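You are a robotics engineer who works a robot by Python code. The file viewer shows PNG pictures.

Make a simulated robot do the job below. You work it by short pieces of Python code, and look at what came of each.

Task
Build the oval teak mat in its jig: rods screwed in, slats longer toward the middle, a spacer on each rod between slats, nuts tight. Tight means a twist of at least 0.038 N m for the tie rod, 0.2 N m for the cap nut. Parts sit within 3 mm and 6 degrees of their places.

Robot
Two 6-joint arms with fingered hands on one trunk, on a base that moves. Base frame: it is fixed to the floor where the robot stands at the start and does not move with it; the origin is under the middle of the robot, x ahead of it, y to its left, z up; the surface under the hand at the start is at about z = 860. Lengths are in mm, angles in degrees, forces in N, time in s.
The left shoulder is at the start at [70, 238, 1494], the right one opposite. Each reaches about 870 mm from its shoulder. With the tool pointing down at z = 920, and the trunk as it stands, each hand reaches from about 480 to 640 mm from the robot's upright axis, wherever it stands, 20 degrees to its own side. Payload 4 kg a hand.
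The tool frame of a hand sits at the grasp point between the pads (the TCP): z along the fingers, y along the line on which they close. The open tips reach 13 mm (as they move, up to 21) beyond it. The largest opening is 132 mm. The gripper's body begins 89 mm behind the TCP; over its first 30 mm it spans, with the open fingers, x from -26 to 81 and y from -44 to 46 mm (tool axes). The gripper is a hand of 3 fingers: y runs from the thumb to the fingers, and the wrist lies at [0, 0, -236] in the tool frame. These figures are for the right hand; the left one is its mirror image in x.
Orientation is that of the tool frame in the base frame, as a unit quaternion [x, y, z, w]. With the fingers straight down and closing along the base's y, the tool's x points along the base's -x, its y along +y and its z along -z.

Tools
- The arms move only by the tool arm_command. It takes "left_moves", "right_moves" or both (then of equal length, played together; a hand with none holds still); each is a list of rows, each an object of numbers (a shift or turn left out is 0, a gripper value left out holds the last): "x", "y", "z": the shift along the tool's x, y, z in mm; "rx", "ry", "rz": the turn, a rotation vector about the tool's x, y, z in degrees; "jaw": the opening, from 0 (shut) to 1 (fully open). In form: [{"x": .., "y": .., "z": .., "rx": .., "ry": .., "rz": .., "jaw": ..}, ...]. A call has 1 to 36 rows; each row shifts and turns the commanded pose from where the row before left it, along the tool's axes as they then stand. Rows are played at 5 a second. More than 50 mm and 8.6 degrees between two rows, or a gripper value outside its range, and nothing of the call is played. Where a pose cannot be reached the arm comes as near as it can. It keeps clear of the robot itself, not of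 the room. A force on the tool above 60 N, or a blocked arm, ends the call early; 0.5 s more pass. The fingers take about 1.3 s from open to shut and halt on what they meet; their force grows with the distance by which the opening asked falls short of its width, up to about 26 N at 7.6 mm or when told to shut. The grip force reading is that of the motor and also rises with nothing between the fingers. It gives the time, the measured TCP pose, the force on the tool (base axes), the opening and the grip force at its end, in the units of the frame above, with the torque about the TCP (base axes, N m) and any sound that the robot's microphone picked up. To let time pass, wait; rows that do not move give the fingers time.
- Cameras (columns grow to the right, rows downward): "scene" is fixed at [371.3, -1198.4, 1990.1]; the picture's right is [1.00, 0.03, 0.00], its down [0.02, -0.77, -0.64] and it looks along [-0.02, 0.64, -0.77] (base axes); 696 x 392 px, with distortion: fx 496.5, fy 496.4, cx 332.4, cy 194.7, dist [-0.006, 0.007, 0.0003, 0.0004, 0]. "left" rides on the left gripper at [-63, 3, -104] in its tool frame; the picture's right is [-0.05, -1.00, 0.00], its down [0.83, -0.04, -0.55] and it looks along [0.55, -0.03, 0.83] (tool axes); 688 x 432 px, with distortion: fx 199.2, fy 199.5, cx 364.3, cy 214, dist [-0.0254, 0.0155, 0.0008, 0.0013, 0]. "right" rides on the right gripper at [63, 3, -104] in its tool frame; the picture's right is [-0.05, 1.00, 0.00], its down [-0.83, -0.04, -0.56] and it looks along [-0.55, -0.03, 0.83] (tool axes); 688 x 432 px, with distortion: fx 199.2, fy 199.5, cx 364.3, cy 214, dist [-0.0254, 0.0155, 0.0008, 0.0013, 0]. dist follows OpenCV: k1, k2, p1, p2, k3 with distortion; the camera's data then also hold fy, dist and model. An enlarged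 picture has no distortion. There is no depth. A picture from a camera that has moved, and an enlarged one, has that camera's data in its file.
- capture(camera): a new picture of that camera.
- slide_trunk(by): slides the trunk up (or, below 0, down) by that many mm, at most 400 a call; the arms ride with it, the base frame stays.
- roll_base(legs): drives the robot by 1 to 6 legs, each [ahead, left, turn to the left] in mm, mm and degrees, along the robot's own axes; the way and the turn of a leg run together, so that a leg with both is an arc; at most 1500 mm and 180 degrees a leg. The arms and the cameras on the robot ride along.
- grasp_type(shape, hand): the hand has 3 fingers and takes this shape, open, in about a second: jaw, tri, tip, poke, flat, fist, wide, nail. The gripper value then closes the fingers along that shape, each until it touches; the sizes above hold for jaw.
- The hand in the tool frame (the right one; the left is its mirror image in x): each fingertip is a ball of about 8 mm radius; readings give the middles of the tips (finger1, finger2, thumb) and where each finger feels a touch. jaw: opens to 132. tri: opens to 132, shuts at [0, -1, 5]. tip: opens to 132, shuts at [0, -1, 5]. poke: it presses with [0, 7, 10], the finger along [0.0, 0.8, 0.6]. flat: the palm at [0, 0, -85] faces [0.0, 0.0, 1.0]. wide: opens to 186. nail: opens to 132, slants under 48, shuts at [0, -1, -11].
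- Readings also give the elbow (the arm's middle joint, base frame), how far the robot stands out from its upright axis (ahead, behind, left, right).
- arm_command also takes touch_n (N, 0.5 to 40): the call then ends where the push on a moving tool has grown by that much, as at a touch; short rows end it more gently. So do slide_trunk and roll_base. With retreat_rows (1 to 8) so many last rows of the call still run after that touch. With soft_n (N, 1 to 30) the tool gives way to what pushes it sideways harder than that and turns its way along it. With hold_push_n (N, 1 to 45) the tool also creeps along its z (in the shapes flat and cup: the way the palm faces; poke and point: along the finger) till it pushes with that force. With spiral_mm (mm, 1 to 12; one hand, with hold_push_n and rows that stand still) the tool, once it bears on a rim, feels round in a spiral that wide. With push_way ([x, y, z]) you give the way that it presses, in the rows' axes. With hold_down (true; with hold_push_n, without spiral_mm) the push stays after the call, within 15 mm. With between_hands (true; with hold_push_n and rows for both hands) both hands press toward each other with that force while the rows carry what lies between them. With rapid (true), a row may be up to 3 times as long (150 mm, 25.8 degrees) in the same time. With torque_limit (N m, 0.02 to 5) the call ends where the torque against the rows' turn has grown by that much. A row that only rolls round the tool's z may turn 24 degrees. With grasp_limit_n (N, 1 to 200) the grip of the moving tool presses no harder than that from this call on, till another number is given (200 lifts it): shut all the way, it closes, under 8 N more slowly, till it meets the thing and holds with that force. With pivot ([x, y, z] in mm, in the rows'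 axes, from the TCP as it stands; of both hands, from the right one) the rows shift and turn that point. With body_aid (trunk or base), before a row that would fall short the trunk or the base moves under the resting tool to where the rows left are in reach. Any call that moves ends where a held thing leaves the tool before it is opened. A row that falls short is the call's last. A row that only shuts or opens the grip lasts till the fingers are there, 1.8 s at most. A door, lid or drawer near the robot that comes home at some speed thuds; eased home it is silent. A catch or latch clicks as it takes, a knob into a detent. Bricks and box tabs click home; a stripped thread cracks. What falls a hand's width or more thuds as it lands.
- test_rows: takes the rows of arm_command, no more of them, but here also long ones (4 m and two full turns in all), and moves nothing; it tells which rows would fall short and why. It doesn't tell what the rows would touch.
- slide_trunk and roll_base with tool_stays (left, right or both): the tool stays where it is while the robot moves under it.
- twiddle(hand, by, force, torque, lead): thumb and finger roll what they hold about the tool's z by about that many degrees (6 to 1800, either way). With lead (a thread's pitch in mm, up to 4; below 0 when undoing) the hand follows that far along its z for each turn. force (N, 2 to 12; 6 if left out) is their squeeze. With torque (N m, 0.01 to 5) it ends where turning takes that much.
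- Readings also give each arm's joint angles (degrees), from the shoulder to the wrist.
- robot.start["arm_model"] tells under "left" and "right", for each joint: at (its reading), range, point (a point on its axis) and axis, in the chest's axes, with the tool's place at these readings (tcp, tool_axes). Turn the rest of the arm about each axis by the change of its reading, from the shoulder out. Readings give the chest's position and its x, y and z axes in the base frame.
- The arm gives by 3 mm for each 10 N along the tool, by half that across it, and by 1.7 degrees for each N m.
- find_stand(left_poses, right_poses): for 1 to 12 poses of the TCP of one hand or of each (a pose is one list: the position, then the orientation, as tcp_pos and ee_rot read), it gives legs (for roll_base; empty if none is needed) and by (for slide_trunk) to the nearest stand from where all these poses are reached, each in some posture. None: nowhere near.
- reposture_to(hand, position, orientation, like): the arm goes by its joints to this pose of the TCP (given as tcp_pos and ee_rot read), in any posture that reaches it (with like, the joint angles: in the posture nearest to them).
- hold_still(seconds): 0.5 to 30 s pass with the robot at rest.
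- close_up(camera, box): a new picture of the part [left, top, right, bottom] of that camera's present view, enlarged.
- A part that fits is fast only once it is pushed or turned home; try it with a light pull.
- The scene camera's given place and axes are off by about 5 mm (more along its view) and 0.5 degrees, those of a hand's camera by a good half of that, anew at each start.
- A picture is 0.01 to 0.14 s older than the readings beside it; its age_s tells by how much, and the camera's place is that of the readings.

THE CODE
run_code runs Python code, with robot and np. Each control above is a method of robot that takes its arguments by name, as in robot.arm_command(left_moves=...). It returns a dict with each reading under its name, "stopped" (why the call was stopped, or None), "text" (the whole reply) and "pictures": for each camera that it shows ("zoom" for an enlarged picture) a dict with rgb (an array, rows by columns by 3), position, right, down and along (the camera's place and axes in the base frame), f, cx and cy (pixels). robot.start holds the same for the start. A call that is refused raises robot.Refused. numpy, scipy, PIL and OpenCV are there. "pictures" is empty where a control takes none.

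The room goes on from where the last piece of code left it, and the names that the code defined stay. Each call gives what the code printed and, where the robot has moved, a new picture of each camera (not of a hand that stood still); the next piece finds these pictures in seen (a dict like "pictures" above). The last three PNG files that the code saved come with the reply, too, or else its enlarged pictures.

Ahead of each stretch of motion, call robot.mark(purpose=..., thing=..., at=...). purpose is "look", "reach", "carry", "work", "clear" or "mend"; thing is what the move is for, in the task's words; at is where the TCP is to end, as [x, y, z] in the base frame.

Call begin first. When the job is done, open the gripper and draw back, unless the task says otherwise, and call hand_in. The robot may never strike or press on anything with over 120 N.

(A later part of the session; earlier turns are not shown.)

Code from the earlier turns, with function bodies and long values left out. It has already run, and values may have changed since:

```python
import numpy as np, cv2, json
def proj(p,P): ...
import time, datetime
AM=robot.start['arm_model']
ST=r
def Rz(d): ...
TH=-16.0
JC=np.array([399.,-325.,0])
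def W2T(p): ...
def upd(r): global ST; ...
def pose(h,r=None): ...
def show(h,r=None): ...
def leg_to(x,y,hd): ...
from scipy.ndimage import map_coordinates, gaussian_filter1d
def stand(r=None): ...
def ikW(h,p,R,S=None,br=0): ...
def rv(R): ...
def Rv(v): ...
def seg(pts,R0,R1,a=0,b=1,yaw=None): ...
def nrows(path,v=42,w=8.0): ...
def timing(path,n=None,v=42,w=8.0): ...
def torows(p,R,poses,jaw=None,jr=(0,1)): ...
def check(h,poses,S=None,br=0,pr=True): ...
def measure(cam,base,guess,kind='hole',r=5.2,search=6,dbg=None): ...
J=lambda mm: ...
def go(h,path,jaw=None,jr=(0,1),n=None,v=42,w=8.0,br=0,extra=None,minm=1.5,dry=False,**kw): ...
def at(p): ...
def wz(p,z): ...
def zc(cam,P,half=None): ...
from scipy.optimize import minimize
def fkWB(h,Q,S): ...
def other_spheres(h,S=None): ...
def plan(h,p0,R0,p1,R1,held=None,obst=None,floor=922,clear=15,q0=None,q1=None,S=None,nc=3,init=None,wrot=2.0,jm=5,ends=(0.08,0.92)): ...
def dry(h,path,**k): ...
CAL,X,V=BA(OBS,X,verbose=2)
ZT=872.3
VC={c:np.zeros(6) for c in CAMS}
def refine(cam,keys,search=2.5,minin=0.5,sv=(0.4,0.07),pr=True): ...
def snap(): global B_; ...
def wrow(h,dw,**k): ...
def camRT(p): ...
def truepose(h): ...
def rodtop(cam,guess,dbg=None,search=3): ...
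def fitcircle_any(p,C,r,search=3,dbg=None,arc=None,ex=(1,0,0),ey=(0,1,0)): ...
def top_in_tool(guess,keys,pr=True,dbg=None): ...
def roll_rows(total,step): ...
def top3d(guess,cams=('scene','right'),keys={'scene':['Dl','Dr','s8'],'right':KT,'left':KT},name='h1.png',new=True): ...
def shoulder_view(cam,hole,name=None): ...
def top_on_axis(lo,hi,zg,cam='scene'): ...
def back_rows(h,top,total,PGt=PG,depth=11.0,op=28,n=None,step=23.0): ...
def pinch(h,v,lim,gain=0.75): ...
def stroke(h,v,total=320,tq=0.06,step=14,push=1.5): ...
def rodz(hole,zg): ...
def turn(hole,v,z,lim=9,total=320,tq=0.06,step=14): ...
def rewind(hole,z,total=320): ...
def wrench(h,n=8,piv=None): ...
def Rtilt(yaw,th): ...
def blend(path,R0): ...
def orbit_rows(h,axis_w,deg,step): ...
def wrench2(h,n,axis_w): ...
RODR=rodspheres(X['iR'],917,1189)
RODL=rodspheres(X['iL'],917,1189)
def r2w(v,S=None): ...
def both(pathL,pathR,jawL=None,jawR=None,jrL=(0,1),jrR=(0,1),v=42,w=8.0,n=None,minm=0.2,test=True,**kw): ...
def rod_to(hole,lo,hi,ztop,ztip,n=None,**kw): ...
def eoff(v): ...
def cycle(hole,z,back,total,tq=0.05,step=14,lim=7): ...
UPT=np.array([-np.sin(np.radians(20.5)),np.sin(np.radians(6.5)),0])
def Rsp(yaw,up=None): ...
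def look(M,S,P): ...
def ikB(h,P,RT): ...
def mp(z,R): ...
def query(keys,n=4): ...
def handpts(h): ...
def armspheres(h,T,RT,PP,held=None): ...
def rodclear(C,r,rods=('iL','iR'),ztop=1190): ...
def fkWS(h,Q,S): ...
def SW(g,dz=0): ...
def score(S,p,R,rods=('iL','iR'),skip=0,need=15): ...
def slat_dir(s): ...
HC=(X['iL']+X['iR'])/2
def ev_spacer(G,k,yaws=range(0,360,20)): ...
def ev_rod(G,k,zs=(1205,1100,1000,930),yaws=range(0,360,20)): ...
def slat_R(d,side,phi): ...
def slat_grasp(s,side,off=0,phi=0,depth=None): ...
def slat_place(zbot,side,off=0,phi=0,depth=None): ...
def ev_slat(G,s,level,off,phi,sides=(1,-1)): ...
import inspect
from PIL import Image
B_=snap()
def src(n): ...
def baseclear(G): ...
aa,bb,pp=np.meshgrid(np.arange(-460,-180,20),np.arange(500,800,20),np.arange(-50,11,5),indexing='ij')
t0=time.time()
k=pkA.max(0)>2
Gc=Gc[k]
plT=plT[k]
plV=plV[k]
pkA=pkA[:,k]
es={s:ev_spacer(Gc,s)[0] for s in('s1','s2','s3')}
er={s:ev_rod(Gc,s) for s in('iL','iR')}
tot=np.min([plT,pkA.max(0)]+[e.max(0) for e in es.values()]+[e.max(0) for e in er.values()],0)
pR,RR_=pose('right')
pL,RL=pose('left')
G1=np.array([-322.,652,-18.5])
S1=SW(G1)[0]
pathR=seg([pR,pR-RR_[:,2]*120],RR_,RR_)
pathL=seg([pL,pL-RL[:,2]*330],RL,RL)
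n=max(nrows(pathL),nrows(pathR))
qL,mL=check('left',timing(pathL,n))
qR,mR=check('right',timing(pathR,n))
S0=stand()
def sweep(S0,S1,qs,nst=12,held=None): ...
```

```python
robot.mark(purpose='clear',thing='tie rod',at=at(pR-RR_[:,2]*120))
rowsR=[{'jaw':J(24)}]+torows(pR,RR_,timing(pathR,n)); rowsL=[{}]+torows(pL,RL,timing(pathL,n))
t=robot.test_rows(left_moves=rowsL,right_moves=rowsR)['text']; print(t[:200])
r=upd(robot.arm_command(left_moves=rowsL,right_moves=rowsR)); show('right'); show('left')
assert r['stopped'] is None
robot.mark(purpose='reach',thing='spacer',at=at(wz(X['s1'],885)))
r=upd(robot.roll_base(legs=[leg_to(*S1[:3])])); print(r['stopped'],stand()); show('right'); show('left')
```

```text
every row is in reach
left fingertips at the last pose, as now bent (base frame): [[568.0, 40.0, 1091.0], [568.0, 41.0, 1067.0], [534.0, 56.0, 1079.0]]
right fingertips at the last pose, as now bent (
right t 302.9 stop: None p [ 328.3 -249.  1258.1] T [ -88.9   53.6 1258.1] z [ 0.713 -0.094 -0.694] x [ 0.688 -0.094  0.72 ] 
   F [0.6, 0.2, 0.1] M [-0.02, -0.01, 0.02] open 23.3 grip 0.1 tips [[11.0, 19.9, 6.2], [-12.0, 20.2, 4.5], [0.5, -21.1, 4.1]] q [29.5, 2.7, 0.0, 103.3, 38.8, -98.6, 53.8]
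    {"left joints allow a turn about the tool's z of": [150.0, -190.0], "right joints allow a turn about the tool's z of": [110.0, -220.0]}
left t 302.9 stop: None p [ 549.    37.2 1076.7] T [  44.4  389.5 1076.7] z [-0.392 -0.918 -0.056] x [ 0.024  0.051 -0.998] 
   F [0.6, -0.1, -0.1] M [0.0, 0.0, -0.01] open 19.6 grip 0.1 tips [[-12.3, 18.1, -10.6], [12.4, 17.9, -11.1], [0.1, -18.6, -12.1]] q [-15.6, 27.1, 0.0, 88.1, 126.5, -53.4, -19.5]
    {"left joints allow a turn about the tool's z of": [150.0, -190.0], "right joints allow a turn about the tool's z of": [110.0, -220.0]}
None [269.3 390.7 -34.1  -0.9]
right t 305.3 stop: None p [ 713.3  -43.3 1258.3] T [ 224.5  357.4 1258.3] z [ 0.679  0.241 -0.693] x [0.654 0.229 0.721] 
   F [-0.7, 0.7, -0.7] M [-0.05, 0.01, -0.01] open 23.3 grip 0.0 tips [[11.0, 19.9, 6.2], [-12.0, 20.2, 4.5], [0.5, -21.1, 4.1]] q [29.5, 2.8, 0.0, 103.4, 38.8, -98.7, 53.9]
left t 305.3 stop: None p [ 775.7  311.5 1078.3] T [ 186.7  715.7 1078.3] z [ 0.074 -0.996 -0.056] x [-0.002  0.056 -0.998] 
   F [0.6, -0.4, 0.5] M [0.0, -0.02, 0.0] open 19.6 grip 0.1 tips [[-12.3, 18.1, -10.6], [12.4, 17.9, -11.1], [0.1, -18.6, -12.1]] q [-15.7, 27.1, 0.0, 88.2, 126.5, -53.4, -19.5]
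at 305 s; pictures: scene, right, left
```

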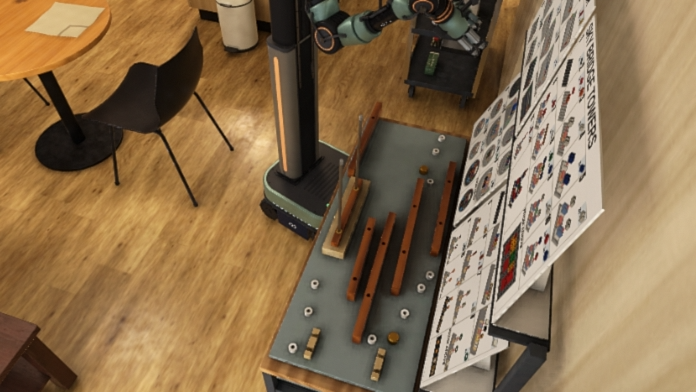

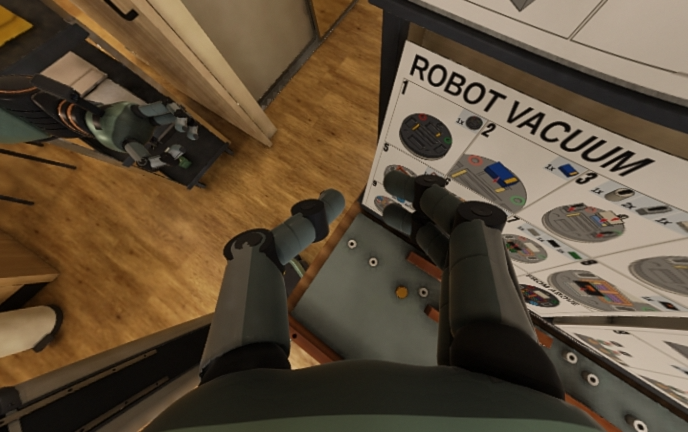

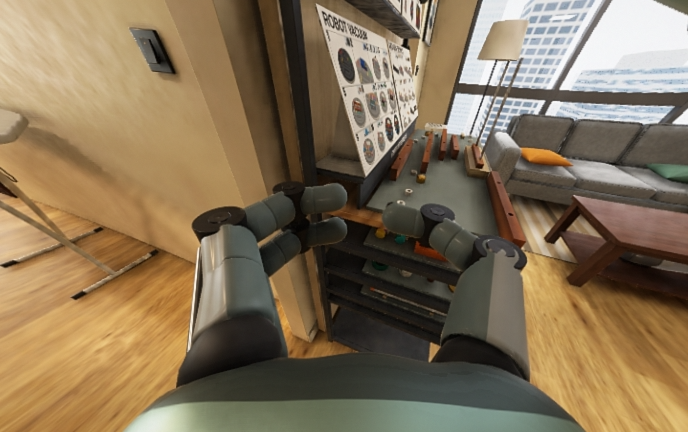

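```python
snap()
refine('right',['s1','s2','s3','s4','s5','s6','Al','Ar','Bl','Br'],search=4)
refine('scene',['Dl','Dr','s8','s9','s10','Cl','Cr','Br','Bl','s6','s4','s5','s1','s2','Ar','Al'],search=3)
refine('left',['s1','s2','s3','Al','Bl'],search=4)
print(truepose('right')[0]-pose('right')[0])
ims=[]
for cam in ('right','scene','left'):
    p=zc(cam,(X['s1']+X['s2']+X['s3'])/3); ims.append(cv2.resize(p['rgb'],(688,432)))
ims.append(cv2.resize(zc('left',wz(HC,1100))['rgb'],(688,432)))
Image.fromarray(np.vstack([np.hstack(ims[:2]),np.hstack(ims[2:])])).save('a.png')
```

```text
right [('s1', [0.3, -0.7]), ('s2', [0.1, -0.8]), ('s3', [-0.1, -0.7])] -> [-0.24 -0.12 -0.07  0.02 -0.07 -0.06] res 0.7
scene [('Dl', [-0.0, -0.1]), ('Dr', [0.0, 0.1]), ('s8', [-0.0, 0.0]), ('s9', [0.0, -0.1]), ('Cl', [0.1, -0.1]), ('Cr', [-0.0, -0.0]), ('Br', [0.0, -0.1]), ('Bl', [-0.0, 0.0]), ('s6', [0.0, -0.1]), ('s4', [0.1, -0.1]), ('s5', [0.0, -0.1]), ('s1', [0.1, -0.2]), ('s2', [-0.0, -0.1]), ('Ar', [-0.0, 0.0]), ('Al', [0.1, -0.0])] -> [-0.05  0.12  0.1   0.01  0.   -0.  ] res 0.9
left [('s1', [-0.4, -2.1]), ('s2', [-0.5, -2.7]), ('s3', [-0.2, -3.1]), ('Al', [-0.0, -3.5])] -> [-0.63  0.48  0.02 -0.04 -0.03  0.07] res 1.6
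[0.01639778 0.41055943 0.12429644]
at 305 s; pictures: a.png
```

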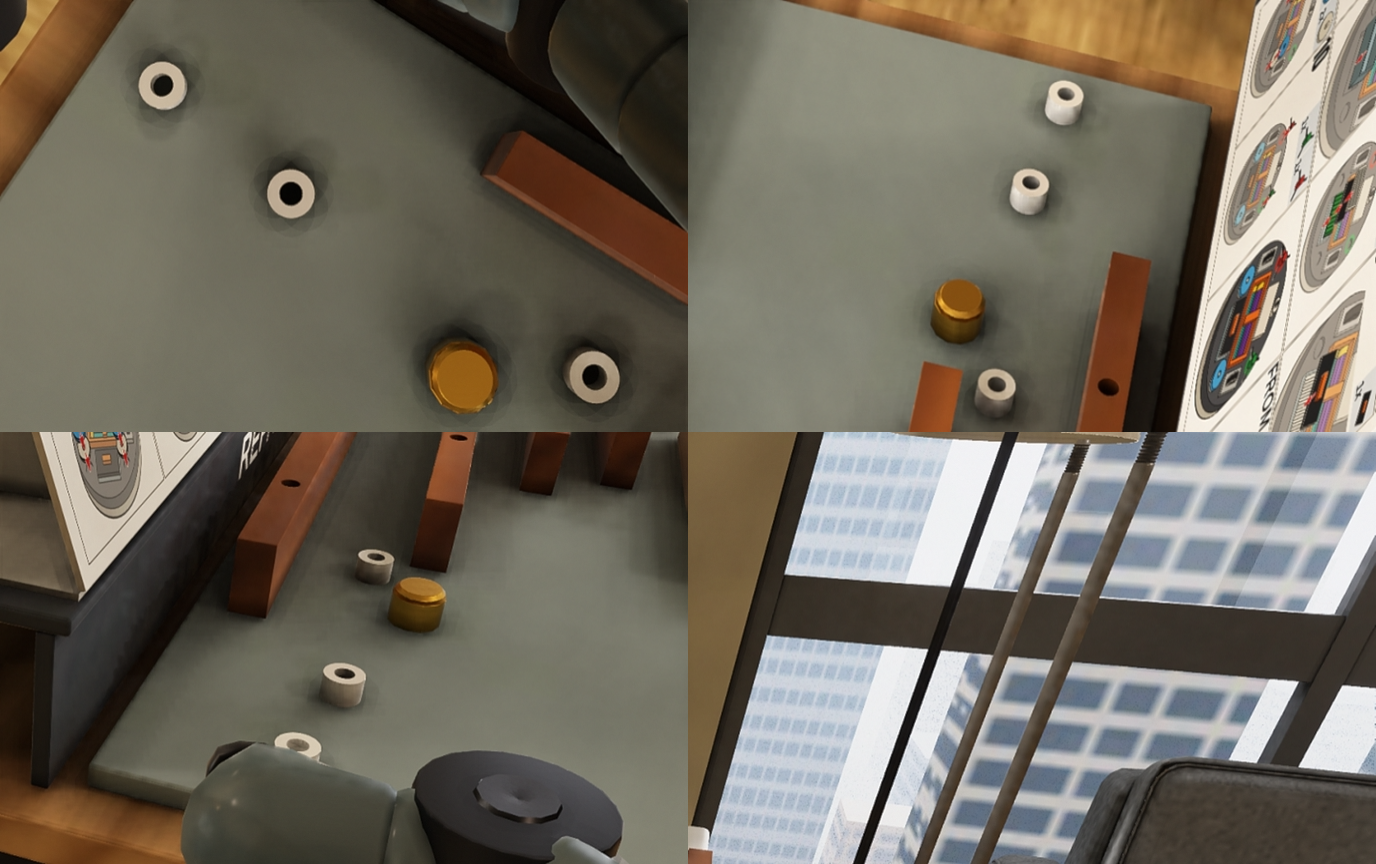

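```python
PA=np.array([1.5,1.5,4.5])
def sp_grasp(C,yaw,zb=None):
    R=Rsp(yaw); return wz(C,(ZT if zb is None else zb)+10.9)-R@PA,R
def yawscan(C,zs,yaws=range(0,360,10),rods=('iL','iR'),S=None):
    S=stand() if S is None else S; out=[]
    for y in yaws:
        ms=[];cl=[];bk=[]
        for z in zs:
            p,R=sp_grasp(C,y,z); q,m=ikW('right',p,R,S); ms.append(m)
            C_,r_=armspheres('right',*fkWB('right',q[None],S)); CT=(C_[0]-JC)@Rz(TH)
            cl.append(rodclear(C_,r_,rods).min()); bk.append((294+np.maximum(0,C_[0][:,2]-937)*0.15-CT[:,0]-r_).min())
        if min(ms)>0: print(y,'m %.1f rod %.0f back %.0f'%(min(ms),min(cl),min(bk)),q.round())
print('s1'); yawscan(X['s1'],[ZT+50,ZT])
print('s2'); yawscan(X['s2'],[ZT+50,ZT])
print('iR'); yawscan(X['iR'],[1205,1100,1000,917],rods=('iL',))
print('iL'); yawscan(X['iL'],[1205,1100,1000,917],rods=('iR',))
```

```text
s1
180 m 0.0 rod 245 back 75 [  24.   -9.   50.   10.  -61. -126.]
190 m 2.2 rod 239 back 68 [  28.   -8.   45.   13.  -63. -138.]
200 m 4.2 rod 235 back 59 [  32.   -7.   38.   16.  -64. -148.]
210 m 4.3 rod 233 back 50 [  39.   -6.   27.   19.  -63. -160.]
s2
140 m 1.1 rod 225 back 71 [ 19.  -7.  58.  -3. -56. -83.]
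150 m 3.0 rod 212 back 76 [ 20.  -6.  57.   3. -57. -96.]
160 m 4.8 rod 199 back 81 [  22.   -4.   55.    9.  -59. -108.]
170 m 6.7 rod 189 back 87 [  24.   -3.   52.   14.  -60. -120.]
180 m 8.7 rod 182 back 82 [  27.   -2.   47.   18.  -62. -132.]
190 m 10.6 rod 178 back 75 [  31.   -1.   41.   21.  -63. -143.]
200 m 6.6 rod 175 back 66 [  36.   -0.   31.   23.  -63. -155.]
iR
50 m 5.3 rod 0 back 235 [ 36.  28.  29.   4. -58. -12.]
60 m 9.0 rod 14 back 238 [ 31.  29.  36.   9. -58. -23.]
70 m 11.1 rod 21 back 241 [ 28.  31.  40.  15. -56. -34.]
80 m 12.2 rod 31 back 245 [ 25.  33.  42.  20. -54. -45.]
90 m 12.4 rod 44 back 248 [ 24.  34.  43.  27. -53. -58.]
100 m 11.3 rod 58 back 251 [ 24.  35.  41.  34. -52. -72.]
110 m 10.1 rod 74 back 253 [ 25.  36.  38.  40. -51. -88.]
120 m 7.2 rod 90 back 256 [  28.   37.   32.   46.  -51. -104.]
130 m 1.4 rod 93 back 260 [  35.   37.   21.   51.  -51. -123.]
iL
80 m 3.6 rod 143 back 246 [  3.  23.  82.   8. -71. -25.]
90 m 10.6 rod 142 back 248 [  1.  26.  83.  13. -67. -35.]
100 m 11.0 rod 135 back 251 [ -0.  28.  83.  19. -64. -46.]
110 m 7.4 rod 128 back 253 [ -1.  30.  83.  25. -62. -57.]
120 m 3.8 rod 120 back 256 [ -1.  32.  82.  32. -60. -70.]
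130 m 0.4 rod 111 back 260 [ -1.  34.  80.  38. -59. -83.]
150 m 0.1 rod 95 back 269 [   2.   36.   74.   50.  -61. -109.]
160 m 2.9 rod 90 back 275 [   5.   36.   70.   54.  -64. -123.]
170 m 5.6 rod 86 back 280 [   8.   36.   65.   56.  -67. -136.]
180 m 8.2 rod 83 back 274 [  12.   35.   60.   57.  -71. -148.]
190 m 10.6 rod 69 back 268 [  16.   34.   55.   56.  -75. -160.]
at 305 s; pictures: none, as the robot has not moved
```

```python
pR,RR_=pose('right'); pg,Rg=sp_grasp(X['s1'],204); hov=pg+[0,0,45]
print(ikW('right',hov,Rg),ikW('right',pg,Rg))
path=plan('right',pR,RR_,hov,Rg,obst=np.vstack([RODR,RODL,other_spheres('left')]),floor=915,clear=40)
print(nrows(path)); ps=timing(path); check('right',ps); print(np.array([W2T(p) for p,R in ps]).round()[::2]); dry('right',path)
```

```text
(array([  29.09747425,   -7.27714277,   51.45935395,   14.93652294,  -75.25542437, -149.22222629]), np.float64(5.134048990403544)) (array([  34.42874572,   -6.56976193,   34.00545827,   17.19159811,  -63.58798013, -152.89497175]), np.float64(7.547436699963927))
plan len 328 rot 182 floor 34.4 back 49 obst 176.0 zmax 1258
25
right 25 rows; min margin 5.1 at 24 [  29.   -7.   51.   15.  -75. -149.] max joint step 9.3 end [  29.   -7.   51.   15.  -75. -149.]
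[[ 224.  358. 1253.]
 [ 222.  361. 1227.]
 [ 220.  364. 1199.]
 [ 218.  367. 1171.]
 [ 216.  370. 1143.]
 [ 214.  373. 1115.]
 [ 212.  377. 1086.]
 [ 210.  380. 1058.]
 [ 208.  384. 1030.]
 [ 206.  387. 1002.]
 [ 204.  389.  974.]
 [ 202.  392.  947.]
 [ 201.  393.  933.]]
every row is in reach
at 305 s; pictures: scene
```

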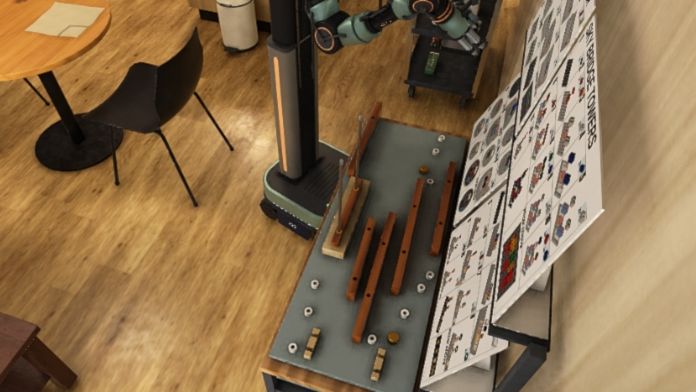

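```python
robot.mark(purpose='reach',thing='spacer',at=at(pg))
go('right',path,jaw=26)
snap(); refine('right',['s1','s2','s3','Al','Bl'],search=4)
pt,Rt=truepose('right'); print(W2T(pt),W2T(hov),(Rz(-TH)@rv(Rt@Rg.T)).round(2))
dbg=[]; o=measure('right',B_['right'],X['s1'],'sp',4.65,3,dbg); print(W2T(o[0]),o[1:])
p=zc('right',X['s1'],120); Image.fromarray(p['rgb']).save('a.png')
```

```text
right 25 rows; min margin 5.1 at 24 [  29.   -7.   51.   15.  -75. -149.] max joint step 9.3 end [  29.   -7.   51.   15.  -75. -149.]
right t 310.6 stop: None p [700.2  -1.9 932.5] T [200.5 393.6 932.5] z [ 0.267  0.255 -0.929] x [-0.855 -0.383 -0.35 ] 
   F [0.6, -0.1, 0.0] M [0.01, 0.01, 0.0] open 23.8 grip 0.0 tips [[12.5, 21.4, 6.2], [-11.6, 20.7, 6.1], [0.2, -22.6, 4.6]] q [28.7, -7.1, 0.0, 52.6, 15.1, -75.9, -149.3]
    {"right joints allow a turn about the tool's z of": [320.0, -20.0]}
   err [-0.1  0.2 -0.2] [0.15 0.1  0.19]
right [('s1', [-0.3, -0.5]), ('s2', [-0.5, -0.5])] -> [ 0.11  0.35  0.33 -0.02  0.02 -0.02] res 0.5
[200.76578741 394.04035794 932.64583311] [200.60476226 393.37059722 932.73963476] [0.16 0.08 0.22]
[199.4031475  394.97770058 884.48222407] (np.float64(4.736001798697142), np.float64(0.6388888888888888))
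at 311 s; pictures: scene, right, a.png
```

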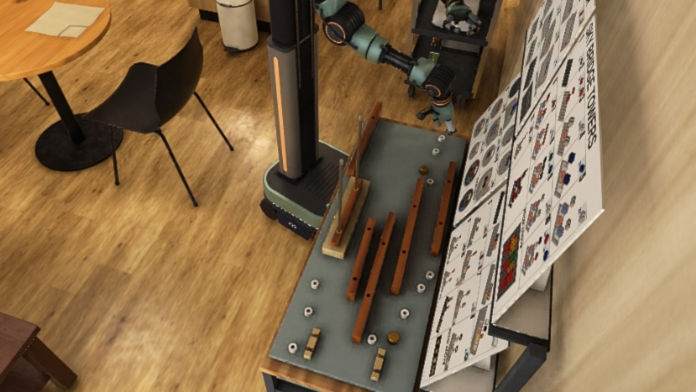

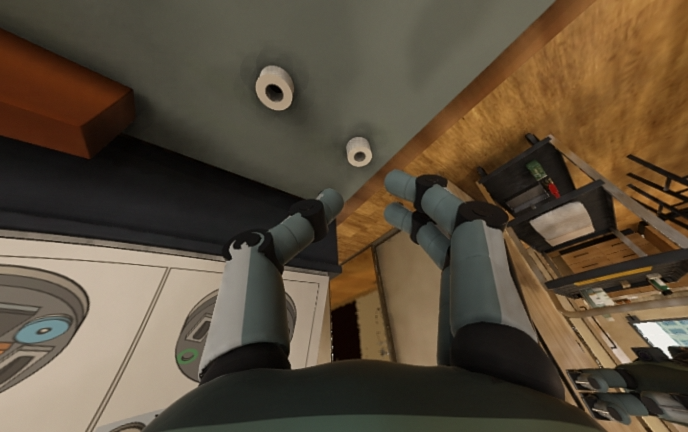

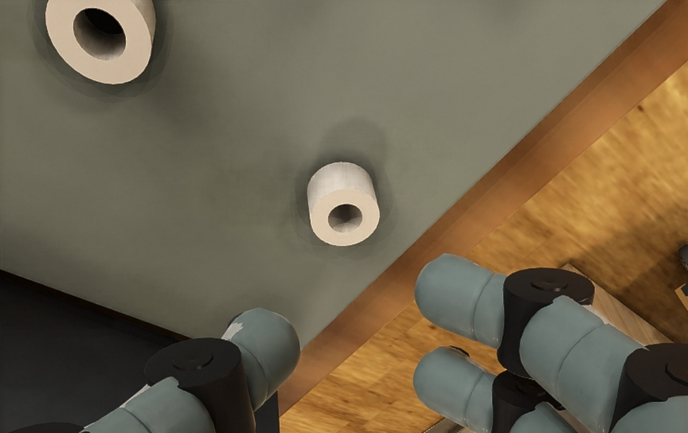

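```python
def move_true(h,ptgt,Rtgt=None,n=None,v=15,w=4,jaw=None,extra=None,**kw):
    """straight move from the camera-measured pose to the target"""
    pt,Rt=truepose(h); Rtgt=Rt if Rtgt is None else Rtgt
    path=seg([pt,ptgt],Rt,Rtgt); ps=timing(path,n,v,w); q,m=check(h,ps); assert m.min()>0.5
    rows=torows(pt,Rt,ps,None if jaw is None else (J(jaw[0]),J(jaw[1])))+(extra or [])
    r=upd(robot.arm_command(**{h+'_moves':rows},**kw)); show(h); return r
move_true('right',pg,Rg,v=16,touch_n=3)
snap(); refine('right',['s1','s2'],search=3)
pt,Rt=truepose('right'); print(W2T(pt),W2T(pg),(Rz(-TH)@rv(Rt@Rg.T)).round(2))
print('tips z',[(pt+Rt@np.array(t))[2]-ZT for t in ST['right_fingertips']], 'spacer in tool',Rt.T@(X['s1']-pt))
a=zc('right',X['s1'],80)['rgb']; b=zc('scene',X['s1'],40)['rgb']; c=zc('left',X['s1'],40)['rgb']
Image.fromarray(np.hstack([cv2.resize(i,(688,432)) for i in(a,b)])).save('a.png')
```

```text
right 5 rows; min margin 5.4 at 0 [  30.   -7.   49.   15.  -74. -150.] max joint step 5.2 end [  34.   -7.   34.   17.  -64. -153.]
right t 313.2 stop: stopped in row 5 (right hand): the force on the tool changed by as much as was asked; the commanded pose now lies on the row's line, as far along as the tool got p [700.1  -5.9 891.1] T [201.5 389.7 891.1] z [ 0.268  0.253 -0.93 ] x [-0.857 -0.378 -0.35 ] 
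   F [-0.5, -0.1, 0.5] M [-0.02, -0.01, 0.01] open 24.8 grip 0.1 tips [[12.5, 21.4, 6.2], [-11.6, 20.7, 6.1], [0.2, -22.6, 4.6]] q [33.2, -6.3, 0.0, 37.1, 17.1, -65.4, -152.5]
    {"right joints allow a turn about the tool's z of": [320.0, -20.0], 'stopped in row 5 (right hand)': "the force on the tool changed by as much as was asked; the commanded pose now lies on the row's line, as far along as the tool got"}
right [('s1', [-0.7, -1.0]), ('s2', [-0.6, -0.2])] -> [ 0.19  0.65 -0.4  -0.03  0.02 -0.01] res 0.6
[201.473269   389.89387944 891.92929884] [200.60476226 393.37059722 887.73963476] [ 0.1   0.09 -0.17]
tips z [np.float64(11.963160791370683), np.float64(20.413232968063312), np.float64(12.671063285744822)] spacer in tool [1.06611616 4.28861688 8.14326231]
at 313 s; pictures: scene, right, a.png
```

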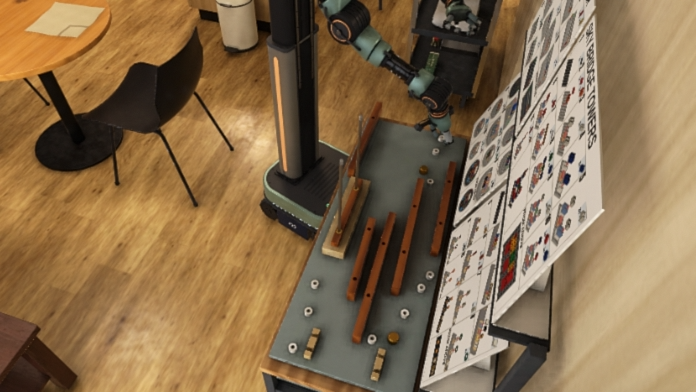

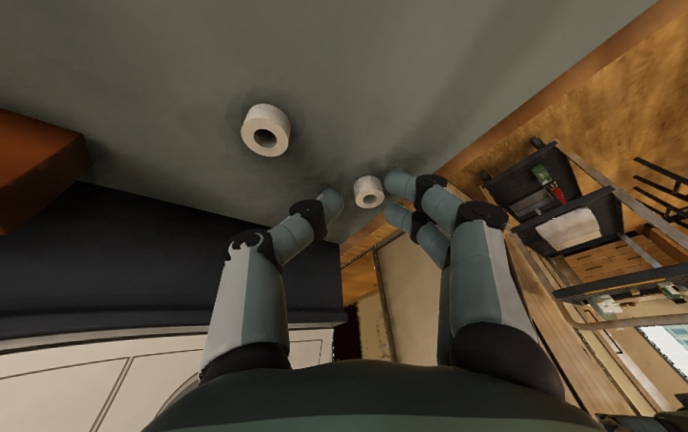

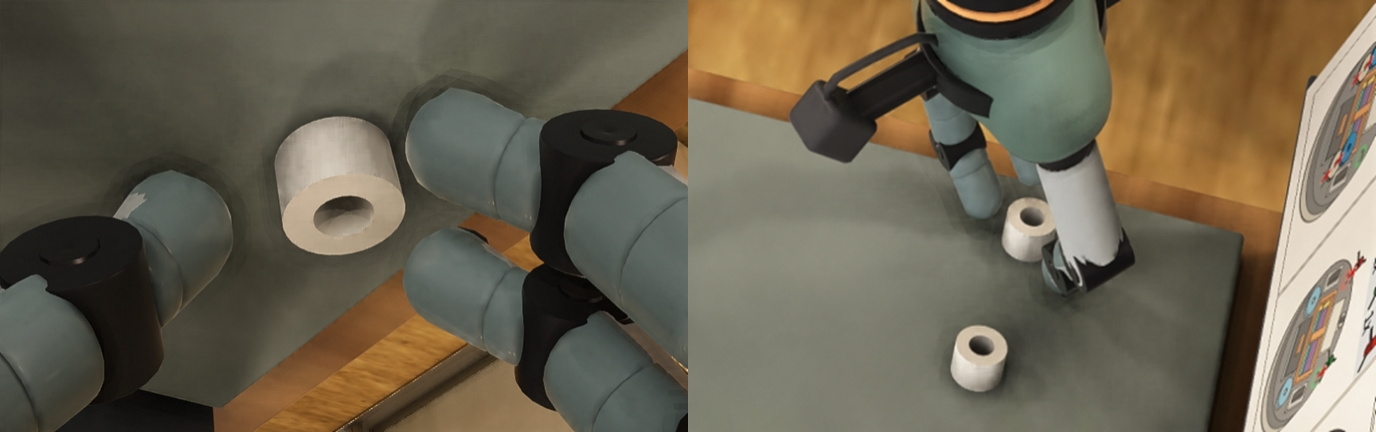

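```python
move_true('right',pg+[0,0,0.8],Rg,n=2,extra=[{},{}])
snap(); refine('right',['s1','s2'],search=3)
pt,Rt=truepose('right'); print(W2T(pt),W2T(pg),(Rz(-TH)@rv(Rt@Rg.T)).round(2))
print('tips z',[(pt+Rt@np.array(t))[2]-ZT for t in ST['right_fingertips']], 'spacer in tool',Rt.T@(X['s1']-pt))
a=zc('right',X['s1'],80)['rgb']; b=zc('scene',X['s1'],40)['rgb']; c=zc('left',X['s1'],40)['rgb']
Image.fromarray(np.hstack([cv2.resize(i,(688,432)) for i in(a,b)])).save('a.png')
```

```text
right 2 rows; min margin 7.5 at 1 [  34.   -7.   34.   17.  -64. -153.] max joint step 0.4 end [  34.   -7.   34.   17.  -64. -153.]
right t 314.3 stop: None p [699.9  -2.7 889.8] T [200.4 392.8 889.8] z [ 0.271  0.24  -0.932] x [-0.856 -0.384 -0.347] 
   F [0.0, -2.0, 5.1] M [-0.13, -0.04, -0.05] open 25.6 grip 0.0 tips [[12.5, 21.4, 6.2], [-11.6, 20.7, 6.1], [0.2, -22.6, 4.6]] q [32.6, -6.8, 0.0, 38.0, 15.9, -65.0, -152.0]
    {'left_mean force': [0.01, 0.06, -0.33], 'right_mean force': [-1.18, -2.19, 4.48], 'right_touch': [None, None, [5.2, -24.8, 14.6]], "right joints allow a turn about the tool's z of": [320.0, -20.0]}
right [('s1', [-0.3, -1.4]), ('s2', [-0.3, -0.7])] -> [ 0.7   0.56 -0.21 -0.02  0.05 -0.01] res 0.7
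[200.10327028 393.43294708 890.50510357] [200.60476226 393.37059722 887.73963476] [-0.61 -0.31 -0.06]
tips z [np.float64(10.259665075144426), np.float64(18.659388745670526), np.float64(11.546953382271113)] spacer in tool [1.67599639 1.02141533 5.94820323]
at 314 s; pictures: scene, a.png
```

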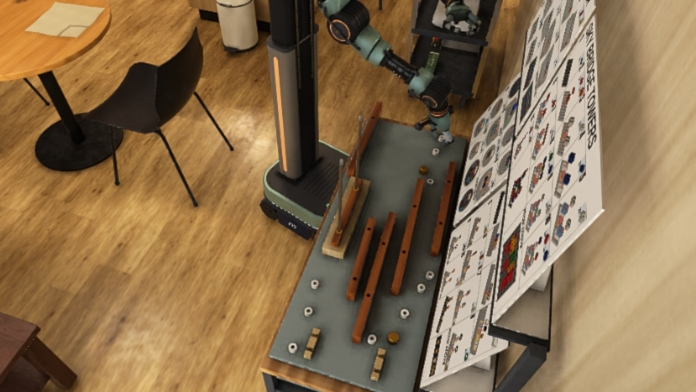

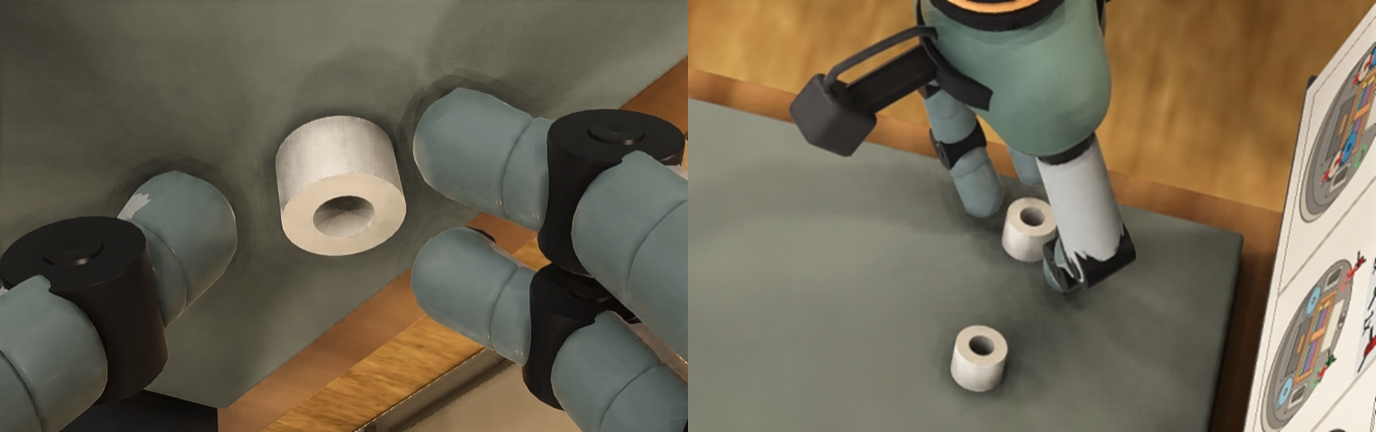

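```python
r=upd(robot.arm_command(right_moves=[{'jaw':0.0},{},{}],grasp_limit_n=5,hold_push_n=2,push_way=[round(float(-x),4) for x in UPT])); show('right')
snap(); refine('right',['s2'],search=3)
pt,Rt=truepose('right'); print(W2T(pt),W2T(pg),(Rz(-TH)@rv(Rt@Rg.T)).round(2))
print('tips z',[(pt+Rt@np.array(t))[2]-ZT for t in ST['right_fingertips']], 'spacer in tool',Rt.T@(X['s1']-pt))
a=zc('right',X['s1'],80)['rgb']; b=zc('scene',X['s1'],40)['rgb']; c=zc('left',X['s1'],40)['rgb']
Image.fromarray(np.hstack([cv2.resize(i,(688,432)) for i in(a,b)])).save('a.png')
```

```text
right t 315.6 stop: None p [700.    0.2 889. ] T [199.7 395.6 889. ] z [ 0.27   0.248 -0.93 ] x [-0.854 -0.384 -0.351] 
   F [-0.7, -1.4, 2.7] M [0.0, 0.06, -0.04] open 8.0 grip 5.1 tips [[12.7, 12.9, 5.1], [-11.9, 8.8, 5.7], [-0.2, -14.0, 3.5]] q [32.2, -6.8, 0.0, 38.6, 16.3, -65.4, -152.2]
    {'left_mean force': [-0.24, -0.15, 0.31], 'right_mean force': [-0.21, -0.54, 3.61], 'right_touch': [[11.5, 9.3, 11.1], [-7.2, 5.5, 9.8], [0.6, -6.8, 5.1]], "right joints allow a turn about the tool's z of": [320.0, -20.0]}
right [('s2', [0.2, 0.2])] -> [-0.04 -0.2  -0.1   0.01 -0.    0.  ] res 0.1
[199.56138685 395.40317306 888.87475489] [200.60476226 393.37059722 887.73963476] [-0.2 -0.2  0.1]
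tips z [np.float64(8.774720193947132), np.float64(16.397888699189707), np.float64(11.872857369096096)] spacer in tool [ 1.92601057 -0.65110319  3.92021128]
at 316 s; pictures: scene, right, a.png
```

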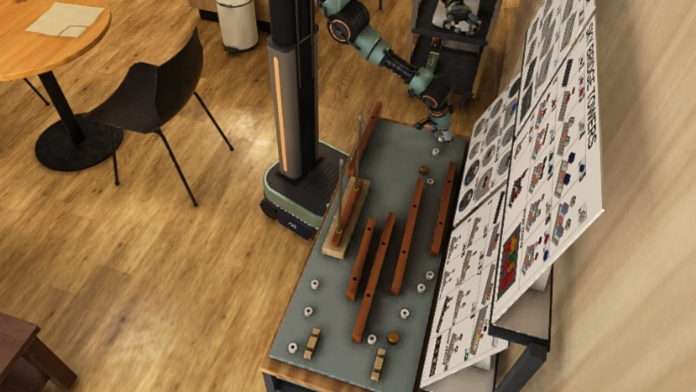

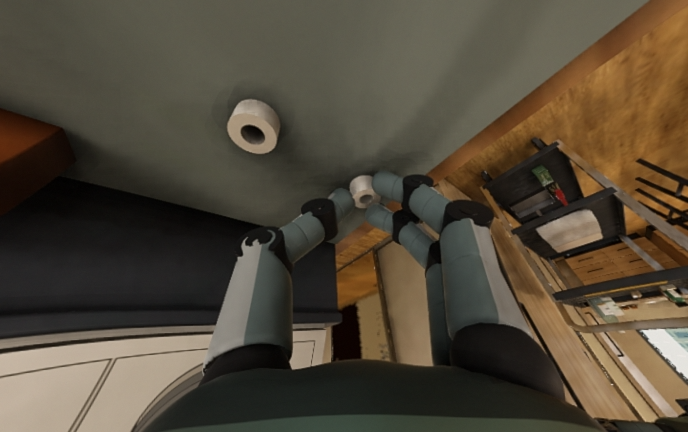

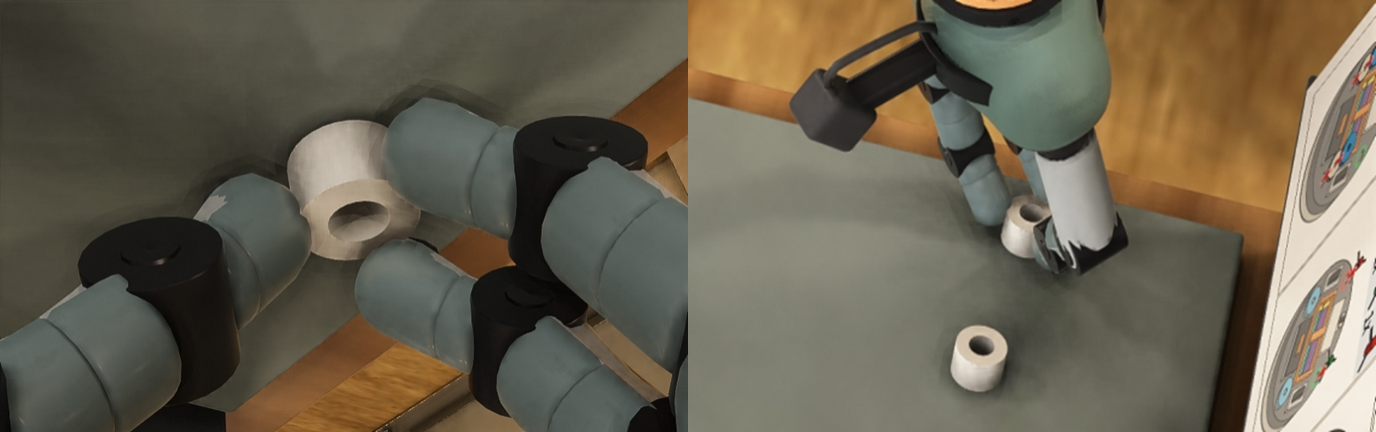

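```python
def basis(n):
    n=n/np.linalg.norm(n); e1=np.cross([0,1.,0],n); e1/=np.linalg.norm(e1); return e1,np.cross(n,e1),n
def tube_curves(C,n,cam,ro=10.,ri=4.65,H=12.2,N=72):
    e1,e2,n=basis(n); th=np.linspace(0,2*np.pi,N,endpoint=False); U=np.cos(th)[:,None]*e1+np.sin(th)[:,None]*e2; Tn=-np.sin(th)[:,None]*e1+np.cos(th)[:,None]*e2
    v=cam-C; vp=v-n*(v@n); d=np.linalg.norm(vp); vp/=d; vq=np.cross(n,vp); al=np.arccos(ro/d)
    P=[C+ri*U,C+ro*U]; T_=[Tn,Tn]
    ph=np.linspace(-al,al,N//2); P.append(C-n*H+ro*(np.cos(ph)[:,None]*vp+np.sin(ph)[:,None]*vq)); T_.append(-np.sin(ph)[:,None]*vp+np.cos(ph)[:,None]*vq)
    for s in(-1,1):
        P.append(C+ro*(np.cos(al)*vp+s*np.sin(al)*vq)-np.linspace(0.5,H-.5,12)[:,None]*n); T_.append(np.tile(n,(12,1)))
    return np.concatenate(P),np.concatenate(T_)
def gradim(p,sig):
    f=cv2.GaussianBlur(np.sqrt(p['rgb'].astype('f4'))*16,(0,0),sig); return np.gradient(f,axis=1)*sig,np.gradient(f,axis=0)*sig
def edge_score(p,G,P,T_,cap=4.0):
    uv,_=proj(p,P); uv2,_=proj(p,P+T_*0.1); t=uv2-uv; t/=np.linalg.norm(t,axis=1,keepdims=True)+1e-9
    c=[uv[:,1],uv[:,0]]; g=np.stack([map_coordinates(G[0][...,k],c,order=1)*(-t[:,1])+map_coordinates(G[1][...,k],c,order=1)*t[:,0] for k in range(3)],-1)
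    a=np.linalg.norm(g,axis=1); return np.log1p(a/cap*3)
def fit_tube(ps,C0,n0,sigs=(5,2.5,1.3),curves=tube_curves,prior=(4.,25.),starts=((0,0),(10,0),(-10,0),(0,10),(0,-10))):
    e1,e2,n0=basis(np.asarray(n0,float))
    def mk(z): return C0+z[:3],Rv(e1*z[3]*5+e2*z[4]*5)@n0
    best=None; GG={s:[gradim(p,s) for p in ps] for s in sigs}
    for st in starts:
        z=np.r_[0,0,0,st[0]/5,st[1]/5]
        for s in sigs:
            def f(z):
                C,n=mk(z); return -np.mean([edge_score(p,G,*curves(C,n,p['position'])).mean() for p,G in zip(ps,GG[s])])+0.01*((z[:3]/prior[0])**2).sum()+0.01*((z[3:]*5/prior[1])**2).sum()
            o=minimize(f,z,method='Nelder-Mead',options=dict(xatol=.01,fatol=1e-4,maxfev=500,initial_simplex=z+np.vstack([np.zeros(5),0.15*s*np.eye(5)]))); z=o.x
        if best is None or o.fun<best[0]: best=(o.fun,z)
    C,n=mk(best[1]); return C,n,-best[0]
def overlay(p,Ps,col=(0,255,0)):
    im=p['rgb'].copy()
    for u,v in proj(p,Ps)[0]: cv2.circle(im,(int(round(u)),int(round(v))),1,col,-1)
    return cv2.resize(im,(688,432))
t0=time.time()
ps=[zc('right',X['s1'],57),zc('scene',X['s1'],58)]
C,n_,sc=fit_tube(ps,X['s1'],[0,0,1.]); print(W2T(C),Rz(-TH)@n_,sc,'tool',Rt.T@(C-pt),Rt.T@n_,'tilt',np.degrees(np.arccos(n_[2])),time.time()-t0)
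Image.fromarray(np.hstack([overlay(p,tube_curves(C,n_,p['position'])[0]) for p in ps])).save('a.png')
```

```text
[200.11893176 398.57633049 883.33438867] [0.01265206 0.00951283 0.99987471] 2.1197964693374898 tool [-0.37444094  1.34947044  6.2541319 ] [-0.36538005  0.10675082 -0.92471708] tilt 0.906992932370573 11.154030084609985
at 316 s; pictures: a.png
```

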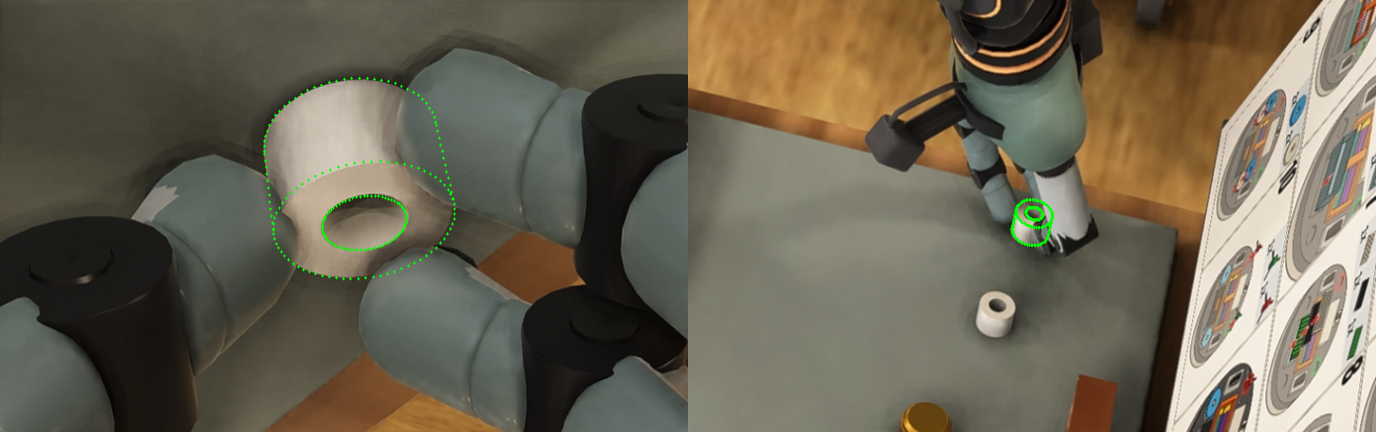

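```python
robot.mark(purpose='carry',thing='spacer',at=at(wz(X['iL'],932)))
Ct=Rt.T@(C-pt); nt=Rt.T@n_
r=upd(robot.arm_command(right_moves=[wrow('right',[0,0,d]) for d in (5,8,8)])); show('right')
def held_tube(Ct,nt,pr=True,name='a.png',cams=('right','scene'),starts=((0,0),(10,0),(-10,0),(0,10),(0,-10))):
    pt,Rt=truepose('right'); C0=pt+Rt@Ct; ps=[zc(c,C0) for c in cams]
    C,n_,sc=fit_tube(ps,C0,Rt@nt,starts=starts); Ct=Rt.T@(C-pt); nt=Rt.T@n_
    print('top',W2T(C).round(2),'n',(Rz(-TH)@n_).round(3),'sc %.2f'%sc,'tool',Ct.round(2),nt.round(3),'tilt %.1f'%np.degrees(np.arccos(n_[2])))
    if name:
        ims=[]
        for p in ps:
            uv,dz=proj(p,C-n_*6); s=p['f']/dz; k=600/(60*s); M=np.array([[k,0,300-k*uv[0]],[0,k,300-k*uv[1]]]); im=cv2.warpAffine(p['rgb'],M,(600,600),flags=cv2.INTER_CUBIC)
            for u,v in proj(p,tube_curves(C,n_,p['position'])[0])[0][::2]@M[:,:2].T+M[:,2]: cv2.circle(im,(int(round(u)),int(round(v))),1,(0,255,0),-1)
            ims.append(im)
        Image.fromarray(np.hstack(ims)).save(name)
    return Ct,nt,C,n_
snap(); refine('right',['s2'],search=3); refine('scene',['Dl','Dr','s8','Bl','Al','s2'],pr=False)
Ct,nt,C,n_=held_tube(Ct,nt)
```

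```text
right t 316.7 stop: None p [700.6  -1.  910.3] T [200.6 394.6 910.3] z [ 0.271  0.246 -0.931] x [-0.856 -0.381 -0.35 ] 
   F [0.0, 0.2, -0.1] M [-0.04, 0.01, 0.0] open 6.0 grip 2.8 tips [[11.8, 13.4, 6.1], [-11.4, 7.3, 4.9], [-0.2, -14.0, 3.5]] q [29.4, -7.1, 0.0, 47.2, 15.3, -70.9, -150.5]
    {'right_touch': [[7.0, 9.1, 6.9], None, [0.4, -5.8, 6.3]], "right joints allow a turn about the tool's z of": [320.0, -20.0]}
right [('s2', [-1.5, 0.3])] -> [-0.75  0.89  0.02 -0.03 -0.03 -0.03] res 0.4
top [199.64 399.03 902.1 ] n [-0.006  0.147  0.989] sc 2.11 tool [1.67 3.91 9.34] [-0.431  0.217 -0.876] tilt 8.4
at 317 s; pictures: scene, right, a.png
```

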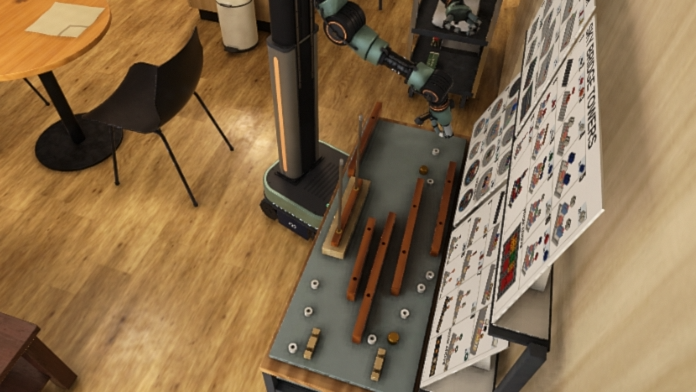

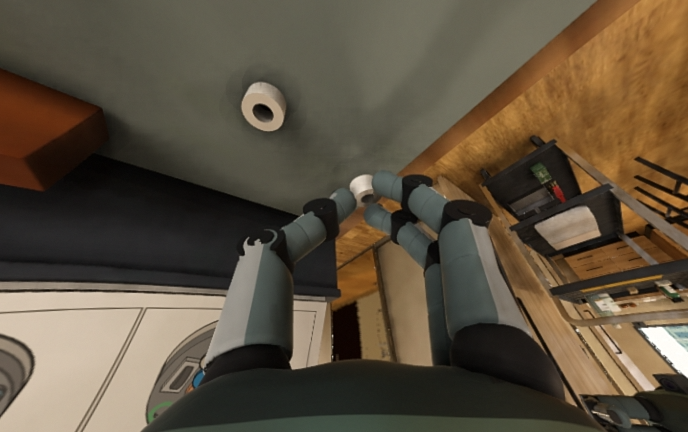

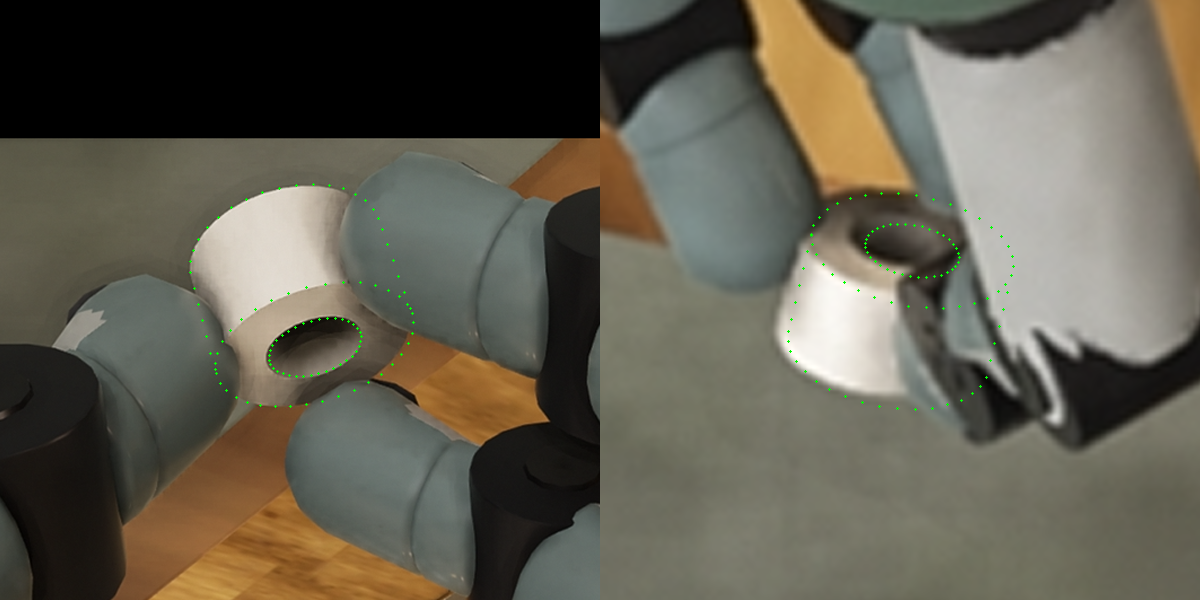

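```python
p0=zc('right',C); 
r=upd(robot.hold_still(seconds=2)); show('right')
VCs={k:v.copy() for k,v in VC.items()}; snap(); VC.update(VCs)
Ct2,nt2,C2,n2_=held_tube(Ct,nt,cams=('right',),starts=((0,0),))
p1=zc('right',C); Image.fromarray(np.hstack([p0['rgb'],p1['rgb']])).save('b.png')
```

```text
right t 318.7 stop: None p [699.7  -1.5 909.7] T [199.9 393.9 909.7] z [ 0.271  0.244 -0.931] x [-0.855 -0.383 -0.35 ] 
   F [0.2, 0.2, -0.4] M [0.05, 0.01, -0.01] open 6.4 grip 3.0 tips [[11.8, 13.4, 6.1], [-11.8, 6.2, 3.4], [-0.2, -14.0, 3.5]] q [29.6, -7.1, 0.0, 46.9, 15.3, -70.7, -150.6]
    {'left_mean force': [0.01, -0.34, -0.03], 'right_mean force': [0.0, -0.07, -0.07], 'right_touch': [[6.5, 8.4, 7.3], None, [-0.3, -5.3, 5.9]]}
top [201.82 399.99 902.22] n [-0.025  0.117  0.993] sc 1.99 tool [-1.7   3.29  9.75] [-0.4    0.206 -0.893] tilt 6.9
at 319 s; pictures: scene, a.png, b.png
```

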